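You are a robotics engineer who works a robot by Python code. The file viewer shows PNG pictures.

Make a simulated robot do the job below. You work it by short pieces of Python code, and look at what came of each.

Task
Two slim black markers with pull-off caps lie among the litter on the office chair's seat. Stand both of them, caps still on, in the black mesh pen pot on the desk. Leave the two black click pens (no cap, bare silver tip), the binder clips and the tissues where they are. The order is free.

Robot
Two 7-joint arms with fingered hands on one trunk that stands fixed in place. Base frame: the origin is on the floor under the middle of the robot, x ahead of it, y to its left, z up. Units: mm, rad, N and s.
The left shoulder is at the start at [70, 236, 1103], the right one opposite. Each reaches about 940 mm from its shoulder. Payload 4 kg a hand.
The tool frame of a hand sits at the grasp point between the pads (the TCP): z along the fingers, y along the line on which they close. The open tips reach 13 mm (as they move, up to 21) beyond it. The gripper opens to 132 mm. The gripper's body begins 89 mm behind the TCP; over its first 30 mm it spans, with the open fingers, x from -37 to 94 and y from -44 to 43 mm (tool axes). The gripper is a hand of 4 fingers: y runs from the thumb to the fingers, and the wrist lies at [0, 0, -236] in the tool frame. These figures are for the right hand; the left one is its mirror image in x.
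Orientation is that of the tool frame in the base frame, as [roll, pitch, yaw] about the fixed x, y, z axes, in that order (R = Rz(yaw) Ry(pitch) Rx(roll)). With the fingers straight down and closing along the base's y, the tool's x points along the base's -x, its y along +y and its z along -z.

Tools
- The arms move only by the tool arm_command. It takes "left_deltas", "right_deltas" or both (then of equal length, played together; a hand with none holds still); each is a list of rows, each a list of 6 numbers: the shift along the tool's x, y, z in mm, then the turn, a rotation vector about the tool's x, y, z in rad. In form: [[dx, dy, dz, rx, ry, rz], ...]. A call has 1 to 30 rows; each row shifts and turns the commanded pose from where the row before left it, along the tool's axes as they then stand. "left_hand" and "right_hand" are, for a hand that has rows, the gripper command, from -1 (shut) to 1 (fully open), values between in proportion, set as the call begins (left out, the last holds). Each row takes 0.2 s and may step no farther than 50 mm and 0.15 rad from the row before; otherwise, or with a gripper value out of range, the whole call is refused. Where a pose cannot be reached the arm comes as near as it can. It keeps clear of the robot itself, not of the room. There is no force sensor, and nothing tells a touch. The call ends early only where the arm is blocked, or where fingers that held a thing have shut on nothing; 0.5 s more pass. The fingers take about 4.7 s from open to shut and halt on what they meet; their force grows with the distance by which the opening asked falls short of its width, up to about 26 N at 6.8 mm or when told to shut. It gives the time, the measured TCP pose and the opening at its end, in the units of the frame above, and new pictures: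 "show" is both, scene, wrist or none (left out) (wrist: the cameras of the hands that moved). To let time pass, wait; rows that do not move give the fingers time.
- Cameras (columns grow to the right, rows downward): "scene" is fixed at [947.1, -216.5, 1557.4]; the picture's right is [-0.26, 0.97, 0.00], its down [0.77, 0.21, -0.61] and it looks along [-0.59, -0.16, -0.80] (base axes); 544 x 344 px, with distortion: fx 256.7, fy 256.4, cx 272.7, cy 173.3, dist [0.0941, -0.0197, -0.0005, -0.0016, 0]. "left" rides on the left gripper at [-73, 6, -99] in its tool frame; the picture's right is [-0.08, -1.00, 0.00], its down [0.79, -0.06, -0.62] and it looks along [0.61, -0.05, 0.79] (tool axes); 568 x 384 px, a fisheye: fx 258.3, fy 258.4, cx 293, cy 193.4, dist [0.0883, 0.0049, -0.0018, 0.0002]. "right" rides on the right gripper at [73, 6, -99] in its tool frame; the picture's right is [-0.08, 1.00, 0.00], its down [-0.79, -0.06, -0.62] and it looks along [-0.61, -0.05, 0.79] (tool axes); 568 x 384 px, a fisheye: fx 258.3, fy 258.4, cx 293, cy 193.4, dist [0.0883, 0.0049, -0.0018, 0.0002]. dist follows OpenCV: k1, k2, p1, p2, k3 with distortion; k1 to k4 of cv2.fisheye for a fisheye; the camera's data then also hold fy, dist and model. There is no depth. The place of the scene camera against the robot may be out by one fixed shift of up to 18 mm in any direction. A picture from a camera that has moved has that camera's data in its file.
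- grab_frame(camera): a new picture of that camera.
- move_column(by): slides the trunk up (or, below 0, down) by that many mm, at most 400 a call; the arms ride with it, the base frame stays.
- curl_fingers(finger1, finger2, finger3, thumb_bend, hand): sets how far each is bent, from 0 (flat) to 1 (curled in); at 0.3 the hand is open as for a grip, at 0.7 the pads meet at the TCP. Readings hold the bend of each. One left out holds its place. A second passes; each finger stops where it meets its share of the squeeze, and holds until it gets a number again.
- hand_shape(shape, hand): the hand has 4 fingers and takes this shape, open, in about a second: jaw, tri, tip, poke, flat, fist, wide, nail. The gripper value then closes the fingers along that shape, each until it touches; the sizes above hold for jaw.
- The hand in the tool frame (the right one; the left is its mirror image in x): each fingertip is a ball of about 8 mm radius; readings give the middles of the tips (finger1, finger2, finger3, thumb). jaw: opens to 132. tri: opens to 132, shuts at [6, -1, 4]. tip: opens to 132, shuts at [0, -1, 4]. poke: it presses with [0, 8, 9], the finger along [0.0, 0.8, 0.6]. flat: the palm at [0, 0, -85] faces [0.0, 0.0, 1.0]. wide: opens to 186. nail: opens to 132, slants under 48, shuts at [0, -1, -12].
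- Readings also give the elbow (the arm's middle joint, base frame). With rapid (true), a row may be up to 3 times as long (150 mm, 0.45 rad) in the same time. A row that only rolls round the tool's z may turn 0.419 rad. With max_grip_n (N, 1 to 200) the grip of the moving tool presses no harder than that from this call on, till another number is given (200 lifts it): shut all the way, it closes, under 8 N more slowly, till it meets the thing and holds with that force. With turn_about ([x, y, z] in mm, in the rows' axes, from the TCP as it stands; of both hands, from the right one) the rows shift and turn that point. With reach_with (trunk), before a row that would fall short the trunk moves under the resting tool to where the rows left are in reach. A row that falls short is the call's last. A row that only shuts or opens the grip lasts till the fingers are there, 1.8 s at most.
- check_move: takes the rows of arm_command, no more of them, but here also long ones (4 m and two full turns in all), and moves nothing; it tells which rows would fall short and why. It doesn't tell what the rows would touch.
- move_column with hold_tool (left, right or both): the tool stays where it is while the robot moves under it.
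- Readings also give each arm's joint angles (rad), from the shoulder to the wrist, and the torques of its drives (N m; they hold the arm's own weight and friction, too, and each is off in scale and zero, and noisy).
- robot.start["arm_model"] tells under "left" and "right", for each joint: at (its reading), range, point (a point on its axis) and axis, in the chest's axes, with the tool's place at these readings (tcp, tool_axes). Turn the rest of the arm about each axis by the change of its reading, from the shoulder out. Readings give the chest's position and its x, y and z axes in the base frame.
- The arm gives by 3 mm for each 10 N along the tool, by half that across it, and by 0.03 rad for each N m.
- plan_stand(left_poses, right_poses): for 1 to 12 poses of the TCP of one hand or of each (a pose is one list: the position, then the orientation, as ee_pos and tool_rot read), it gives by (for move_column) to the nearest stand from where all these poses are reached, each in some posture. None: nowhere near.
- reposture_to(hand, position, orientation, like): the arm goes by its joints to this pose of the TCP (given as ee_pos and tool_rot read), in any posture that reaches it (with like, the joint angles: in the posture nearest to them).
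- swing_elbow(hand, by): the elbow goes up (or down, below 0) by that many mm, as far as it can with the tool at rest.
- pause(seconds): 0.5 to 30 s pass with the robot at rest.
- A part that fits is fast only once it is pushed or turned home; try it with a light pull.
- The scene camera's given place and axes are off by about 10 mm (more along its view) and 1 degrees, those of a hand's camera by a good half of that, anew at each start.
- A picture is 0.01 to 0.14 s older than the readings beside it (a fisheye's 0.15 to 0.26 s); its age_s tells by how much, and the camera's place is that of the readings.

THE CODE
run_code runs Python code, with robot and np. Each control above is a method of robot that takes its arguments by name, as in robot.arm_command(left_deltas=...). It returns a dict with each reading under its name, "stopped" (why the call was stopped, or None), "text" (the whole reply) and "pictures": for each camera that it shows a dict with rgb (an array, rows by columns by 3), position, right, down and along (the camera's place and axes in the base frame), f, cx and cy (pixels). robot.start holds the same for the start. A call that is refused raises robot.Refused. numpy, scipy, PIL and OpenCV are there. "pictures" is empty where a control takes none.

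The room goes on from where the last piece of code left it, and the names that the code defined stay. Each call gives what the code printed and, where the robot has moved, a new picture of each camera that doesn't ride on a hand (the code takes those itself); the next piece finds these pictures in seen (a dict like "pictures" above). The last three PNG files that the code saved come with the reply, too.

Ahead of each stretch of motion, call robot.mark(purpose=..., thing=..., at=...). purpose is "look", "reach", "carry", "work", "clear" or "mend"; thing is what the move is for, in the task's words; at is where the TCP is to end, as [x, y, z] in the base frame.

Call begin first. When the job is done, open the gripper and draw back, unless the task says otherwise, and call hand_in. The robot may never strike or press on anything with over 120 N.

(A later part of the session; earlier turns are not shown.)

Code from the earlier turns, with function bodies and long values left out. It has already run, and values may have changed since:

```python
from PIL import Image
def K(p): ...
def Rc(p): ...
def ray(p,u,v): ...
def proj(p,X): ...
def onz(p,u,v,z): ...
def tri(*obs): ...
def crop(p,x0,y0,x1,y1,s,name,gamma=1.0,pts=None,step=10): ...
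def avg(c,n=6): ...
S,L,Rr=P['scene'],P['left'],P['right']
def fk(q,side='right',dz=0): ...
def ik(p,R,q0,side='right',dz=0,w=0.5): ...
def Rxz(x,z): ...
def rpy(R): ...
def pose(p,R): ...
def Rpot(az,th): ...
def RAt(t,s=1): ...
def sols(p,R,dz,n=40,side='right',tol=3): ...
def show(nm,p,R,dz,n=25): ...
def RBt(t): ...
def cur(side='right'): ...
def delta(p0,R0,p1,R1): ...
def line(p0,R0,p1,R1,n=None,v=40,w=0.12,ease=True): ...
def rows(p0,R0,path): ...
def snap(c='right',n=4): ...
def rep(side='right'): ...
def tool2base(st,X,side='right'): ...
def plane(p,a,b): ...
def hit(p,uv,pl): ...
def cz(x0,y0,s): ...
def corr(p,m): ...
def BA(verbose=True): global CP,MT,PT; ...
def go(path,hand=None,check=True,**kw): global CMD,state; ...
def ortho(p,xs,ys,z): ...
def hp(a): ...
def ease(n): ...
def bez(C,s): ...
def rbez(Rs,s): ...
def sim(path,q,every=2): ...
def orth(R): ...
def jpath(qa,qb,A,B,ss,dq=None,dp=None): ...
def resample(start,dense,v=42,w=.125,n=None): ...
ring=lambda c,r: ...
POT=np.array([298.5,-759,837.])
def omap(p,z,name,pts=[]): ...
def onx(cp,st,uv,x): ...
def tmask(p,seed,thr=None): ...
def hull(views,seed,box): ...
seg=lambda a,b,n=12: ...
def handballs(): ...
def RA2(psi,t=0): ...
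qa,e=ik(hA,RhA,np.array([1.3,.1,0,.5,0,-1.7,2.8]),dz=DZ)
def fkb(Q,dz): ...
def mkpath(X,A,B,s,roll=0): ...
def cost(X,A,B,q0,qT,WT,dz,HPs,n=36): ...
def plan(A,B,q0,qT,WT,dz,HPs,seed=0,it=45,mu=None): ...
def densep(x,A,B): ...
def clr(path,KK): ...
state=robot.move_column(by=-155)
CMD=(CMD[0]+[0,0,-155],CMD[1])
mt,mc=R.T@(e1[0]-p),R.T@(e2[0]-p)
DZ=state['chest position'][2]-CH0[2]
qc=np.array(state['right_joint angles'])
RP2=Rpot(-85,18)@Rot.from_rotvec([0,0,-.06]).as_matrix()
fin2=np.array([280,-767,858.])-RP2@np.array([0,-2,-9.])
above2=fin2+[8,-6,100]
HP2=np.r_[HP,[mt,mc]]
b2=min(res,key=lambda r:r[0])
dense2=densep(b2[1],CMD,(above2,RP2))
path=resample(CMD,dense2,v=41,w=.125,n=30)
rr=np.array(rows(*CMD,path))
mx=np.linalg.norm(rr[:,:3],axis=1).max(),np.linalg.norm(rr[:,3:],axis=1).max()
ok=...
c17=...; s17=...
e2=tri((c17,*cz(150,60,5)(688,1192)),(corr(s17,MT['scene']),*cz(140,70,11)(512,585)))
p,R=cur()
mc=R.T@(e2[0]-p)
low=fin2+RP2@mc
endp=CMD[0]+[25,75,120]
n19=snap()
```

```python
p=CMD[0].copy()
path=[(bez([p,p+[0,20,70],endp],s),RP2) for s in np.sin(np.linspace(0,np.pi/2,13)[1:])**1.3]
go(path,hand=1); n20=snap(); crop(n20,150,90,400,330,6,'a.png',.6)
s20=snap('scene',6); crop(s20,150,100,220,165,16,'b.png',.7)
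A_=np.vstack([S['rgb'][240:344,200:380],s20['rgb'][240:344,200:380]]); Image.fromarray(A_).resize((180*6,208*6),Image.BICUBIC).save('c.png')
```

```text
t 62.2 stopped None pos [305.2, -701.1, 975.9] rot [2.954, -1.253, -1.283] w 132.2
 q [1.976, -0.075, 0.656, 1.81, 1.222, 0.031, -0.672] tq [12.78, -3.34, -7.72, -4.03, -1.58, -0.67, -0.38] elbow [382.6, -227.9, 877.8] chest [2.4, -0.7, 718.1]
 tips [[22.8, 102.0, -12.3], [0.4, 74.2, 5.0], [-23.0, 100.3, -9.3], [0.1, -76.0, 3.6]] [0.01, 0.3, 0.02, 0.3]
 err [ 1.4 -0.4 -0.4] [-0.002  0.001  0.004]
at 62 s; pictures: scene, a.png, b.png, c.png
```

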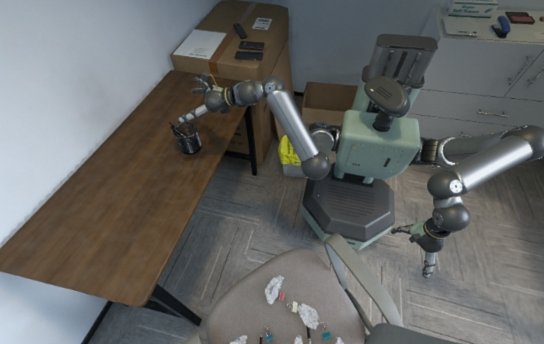

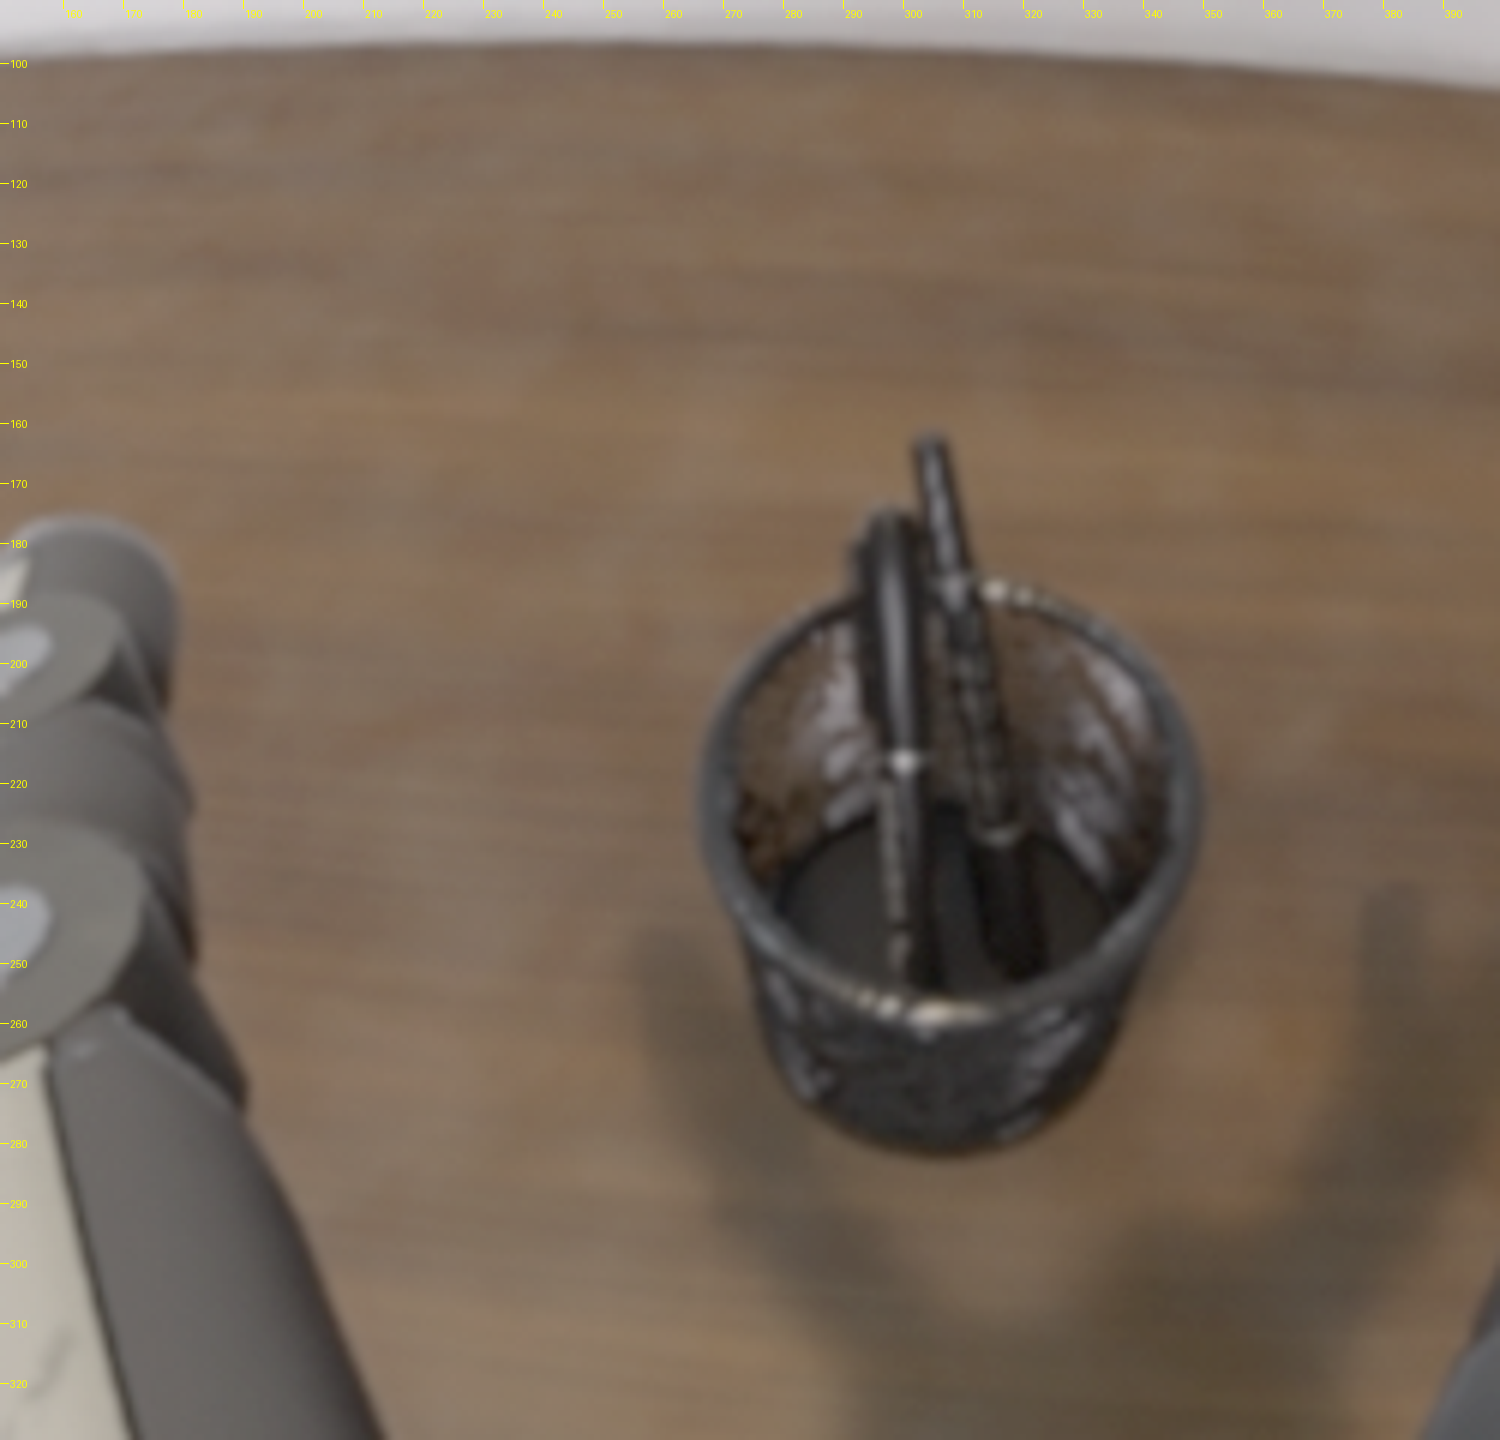

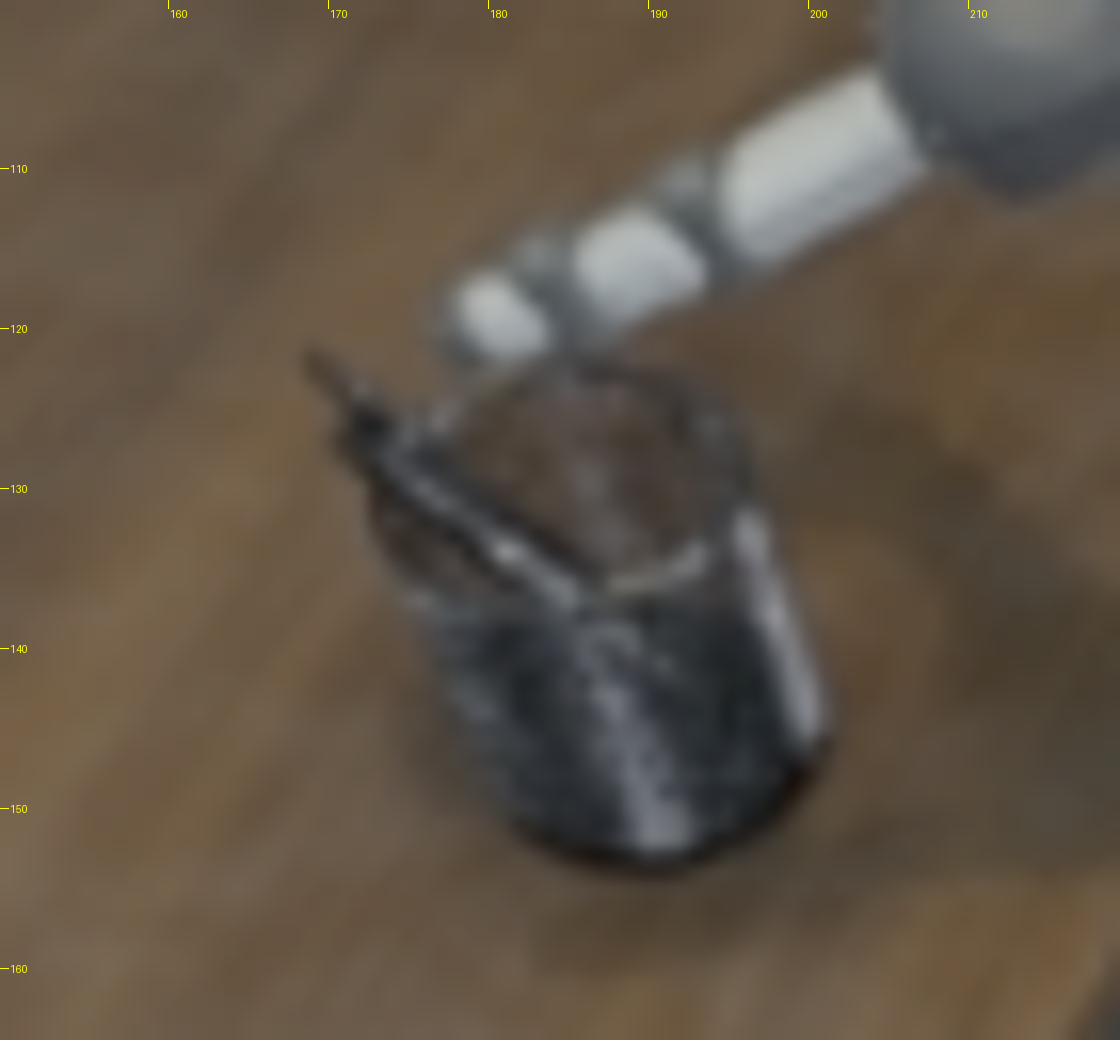

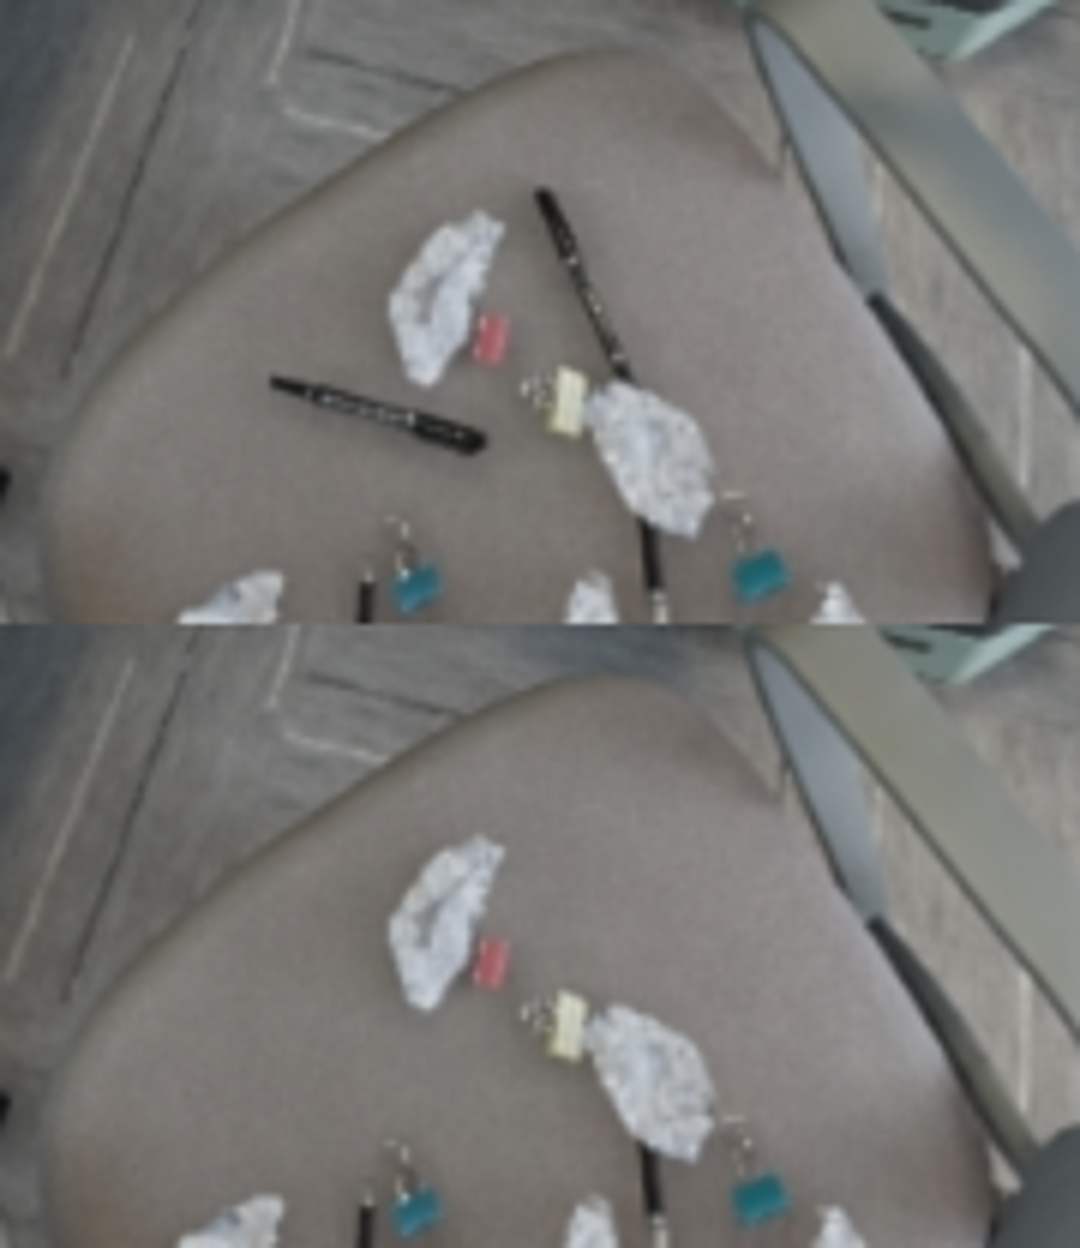

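```python
c19=corr(n19,MT['right']);c20=corr(n20,MT['right']);cs=corr(s20,MT['scene']);f19=cz(100,90,4);f20=cz(150,90,6);fs=cz(150,100,16)
t1=tri((c19,*f19(573,215)),(c20,*f20(888,514)),(cs,*fs(360,420)));r1=tri((c20,*f20(900,760)),(cs,*fs(507,553)))
t2=tri((c19,*f19(608,113)),(c20,*f20(930,438)),(cs,*fs(310,355)));b2_=tri((c19,*f19(787,768)),(c20,*f20(1020,975)))
ang=lambda a,b:np.degrees(np.arccos(abs((a-b)[2])/np.linalg.norm(a-b)))
print(t1,r1,ang(t1[0],r1[0]),np.linalg.norm(t1[0]-r1[0]));print(t2,b2_,ang(t2[0],b2_[0]),np.linalg.norm(t2[0]-b2_[0]))
```

```text
(array([ 310.9, -800.1,  858.4]), [2.9, 2.0, 3.7]) (array([ 308.3, -773.9,  815.9]), [0.3, 0.3]) 31.778157907812776 49.99449969746674
(array([ 305. , -809.5,  870.5]), [1.6, 0.7, 1.8]) (array([ 278.3, -762.7,  734.7]), [1.0, 1.0]) 21.6414506895431 146.0984941743069
at 62 s; pictures: none, as the robot has not moved
```

Request:
hand_in()

```text
Handed in.
```

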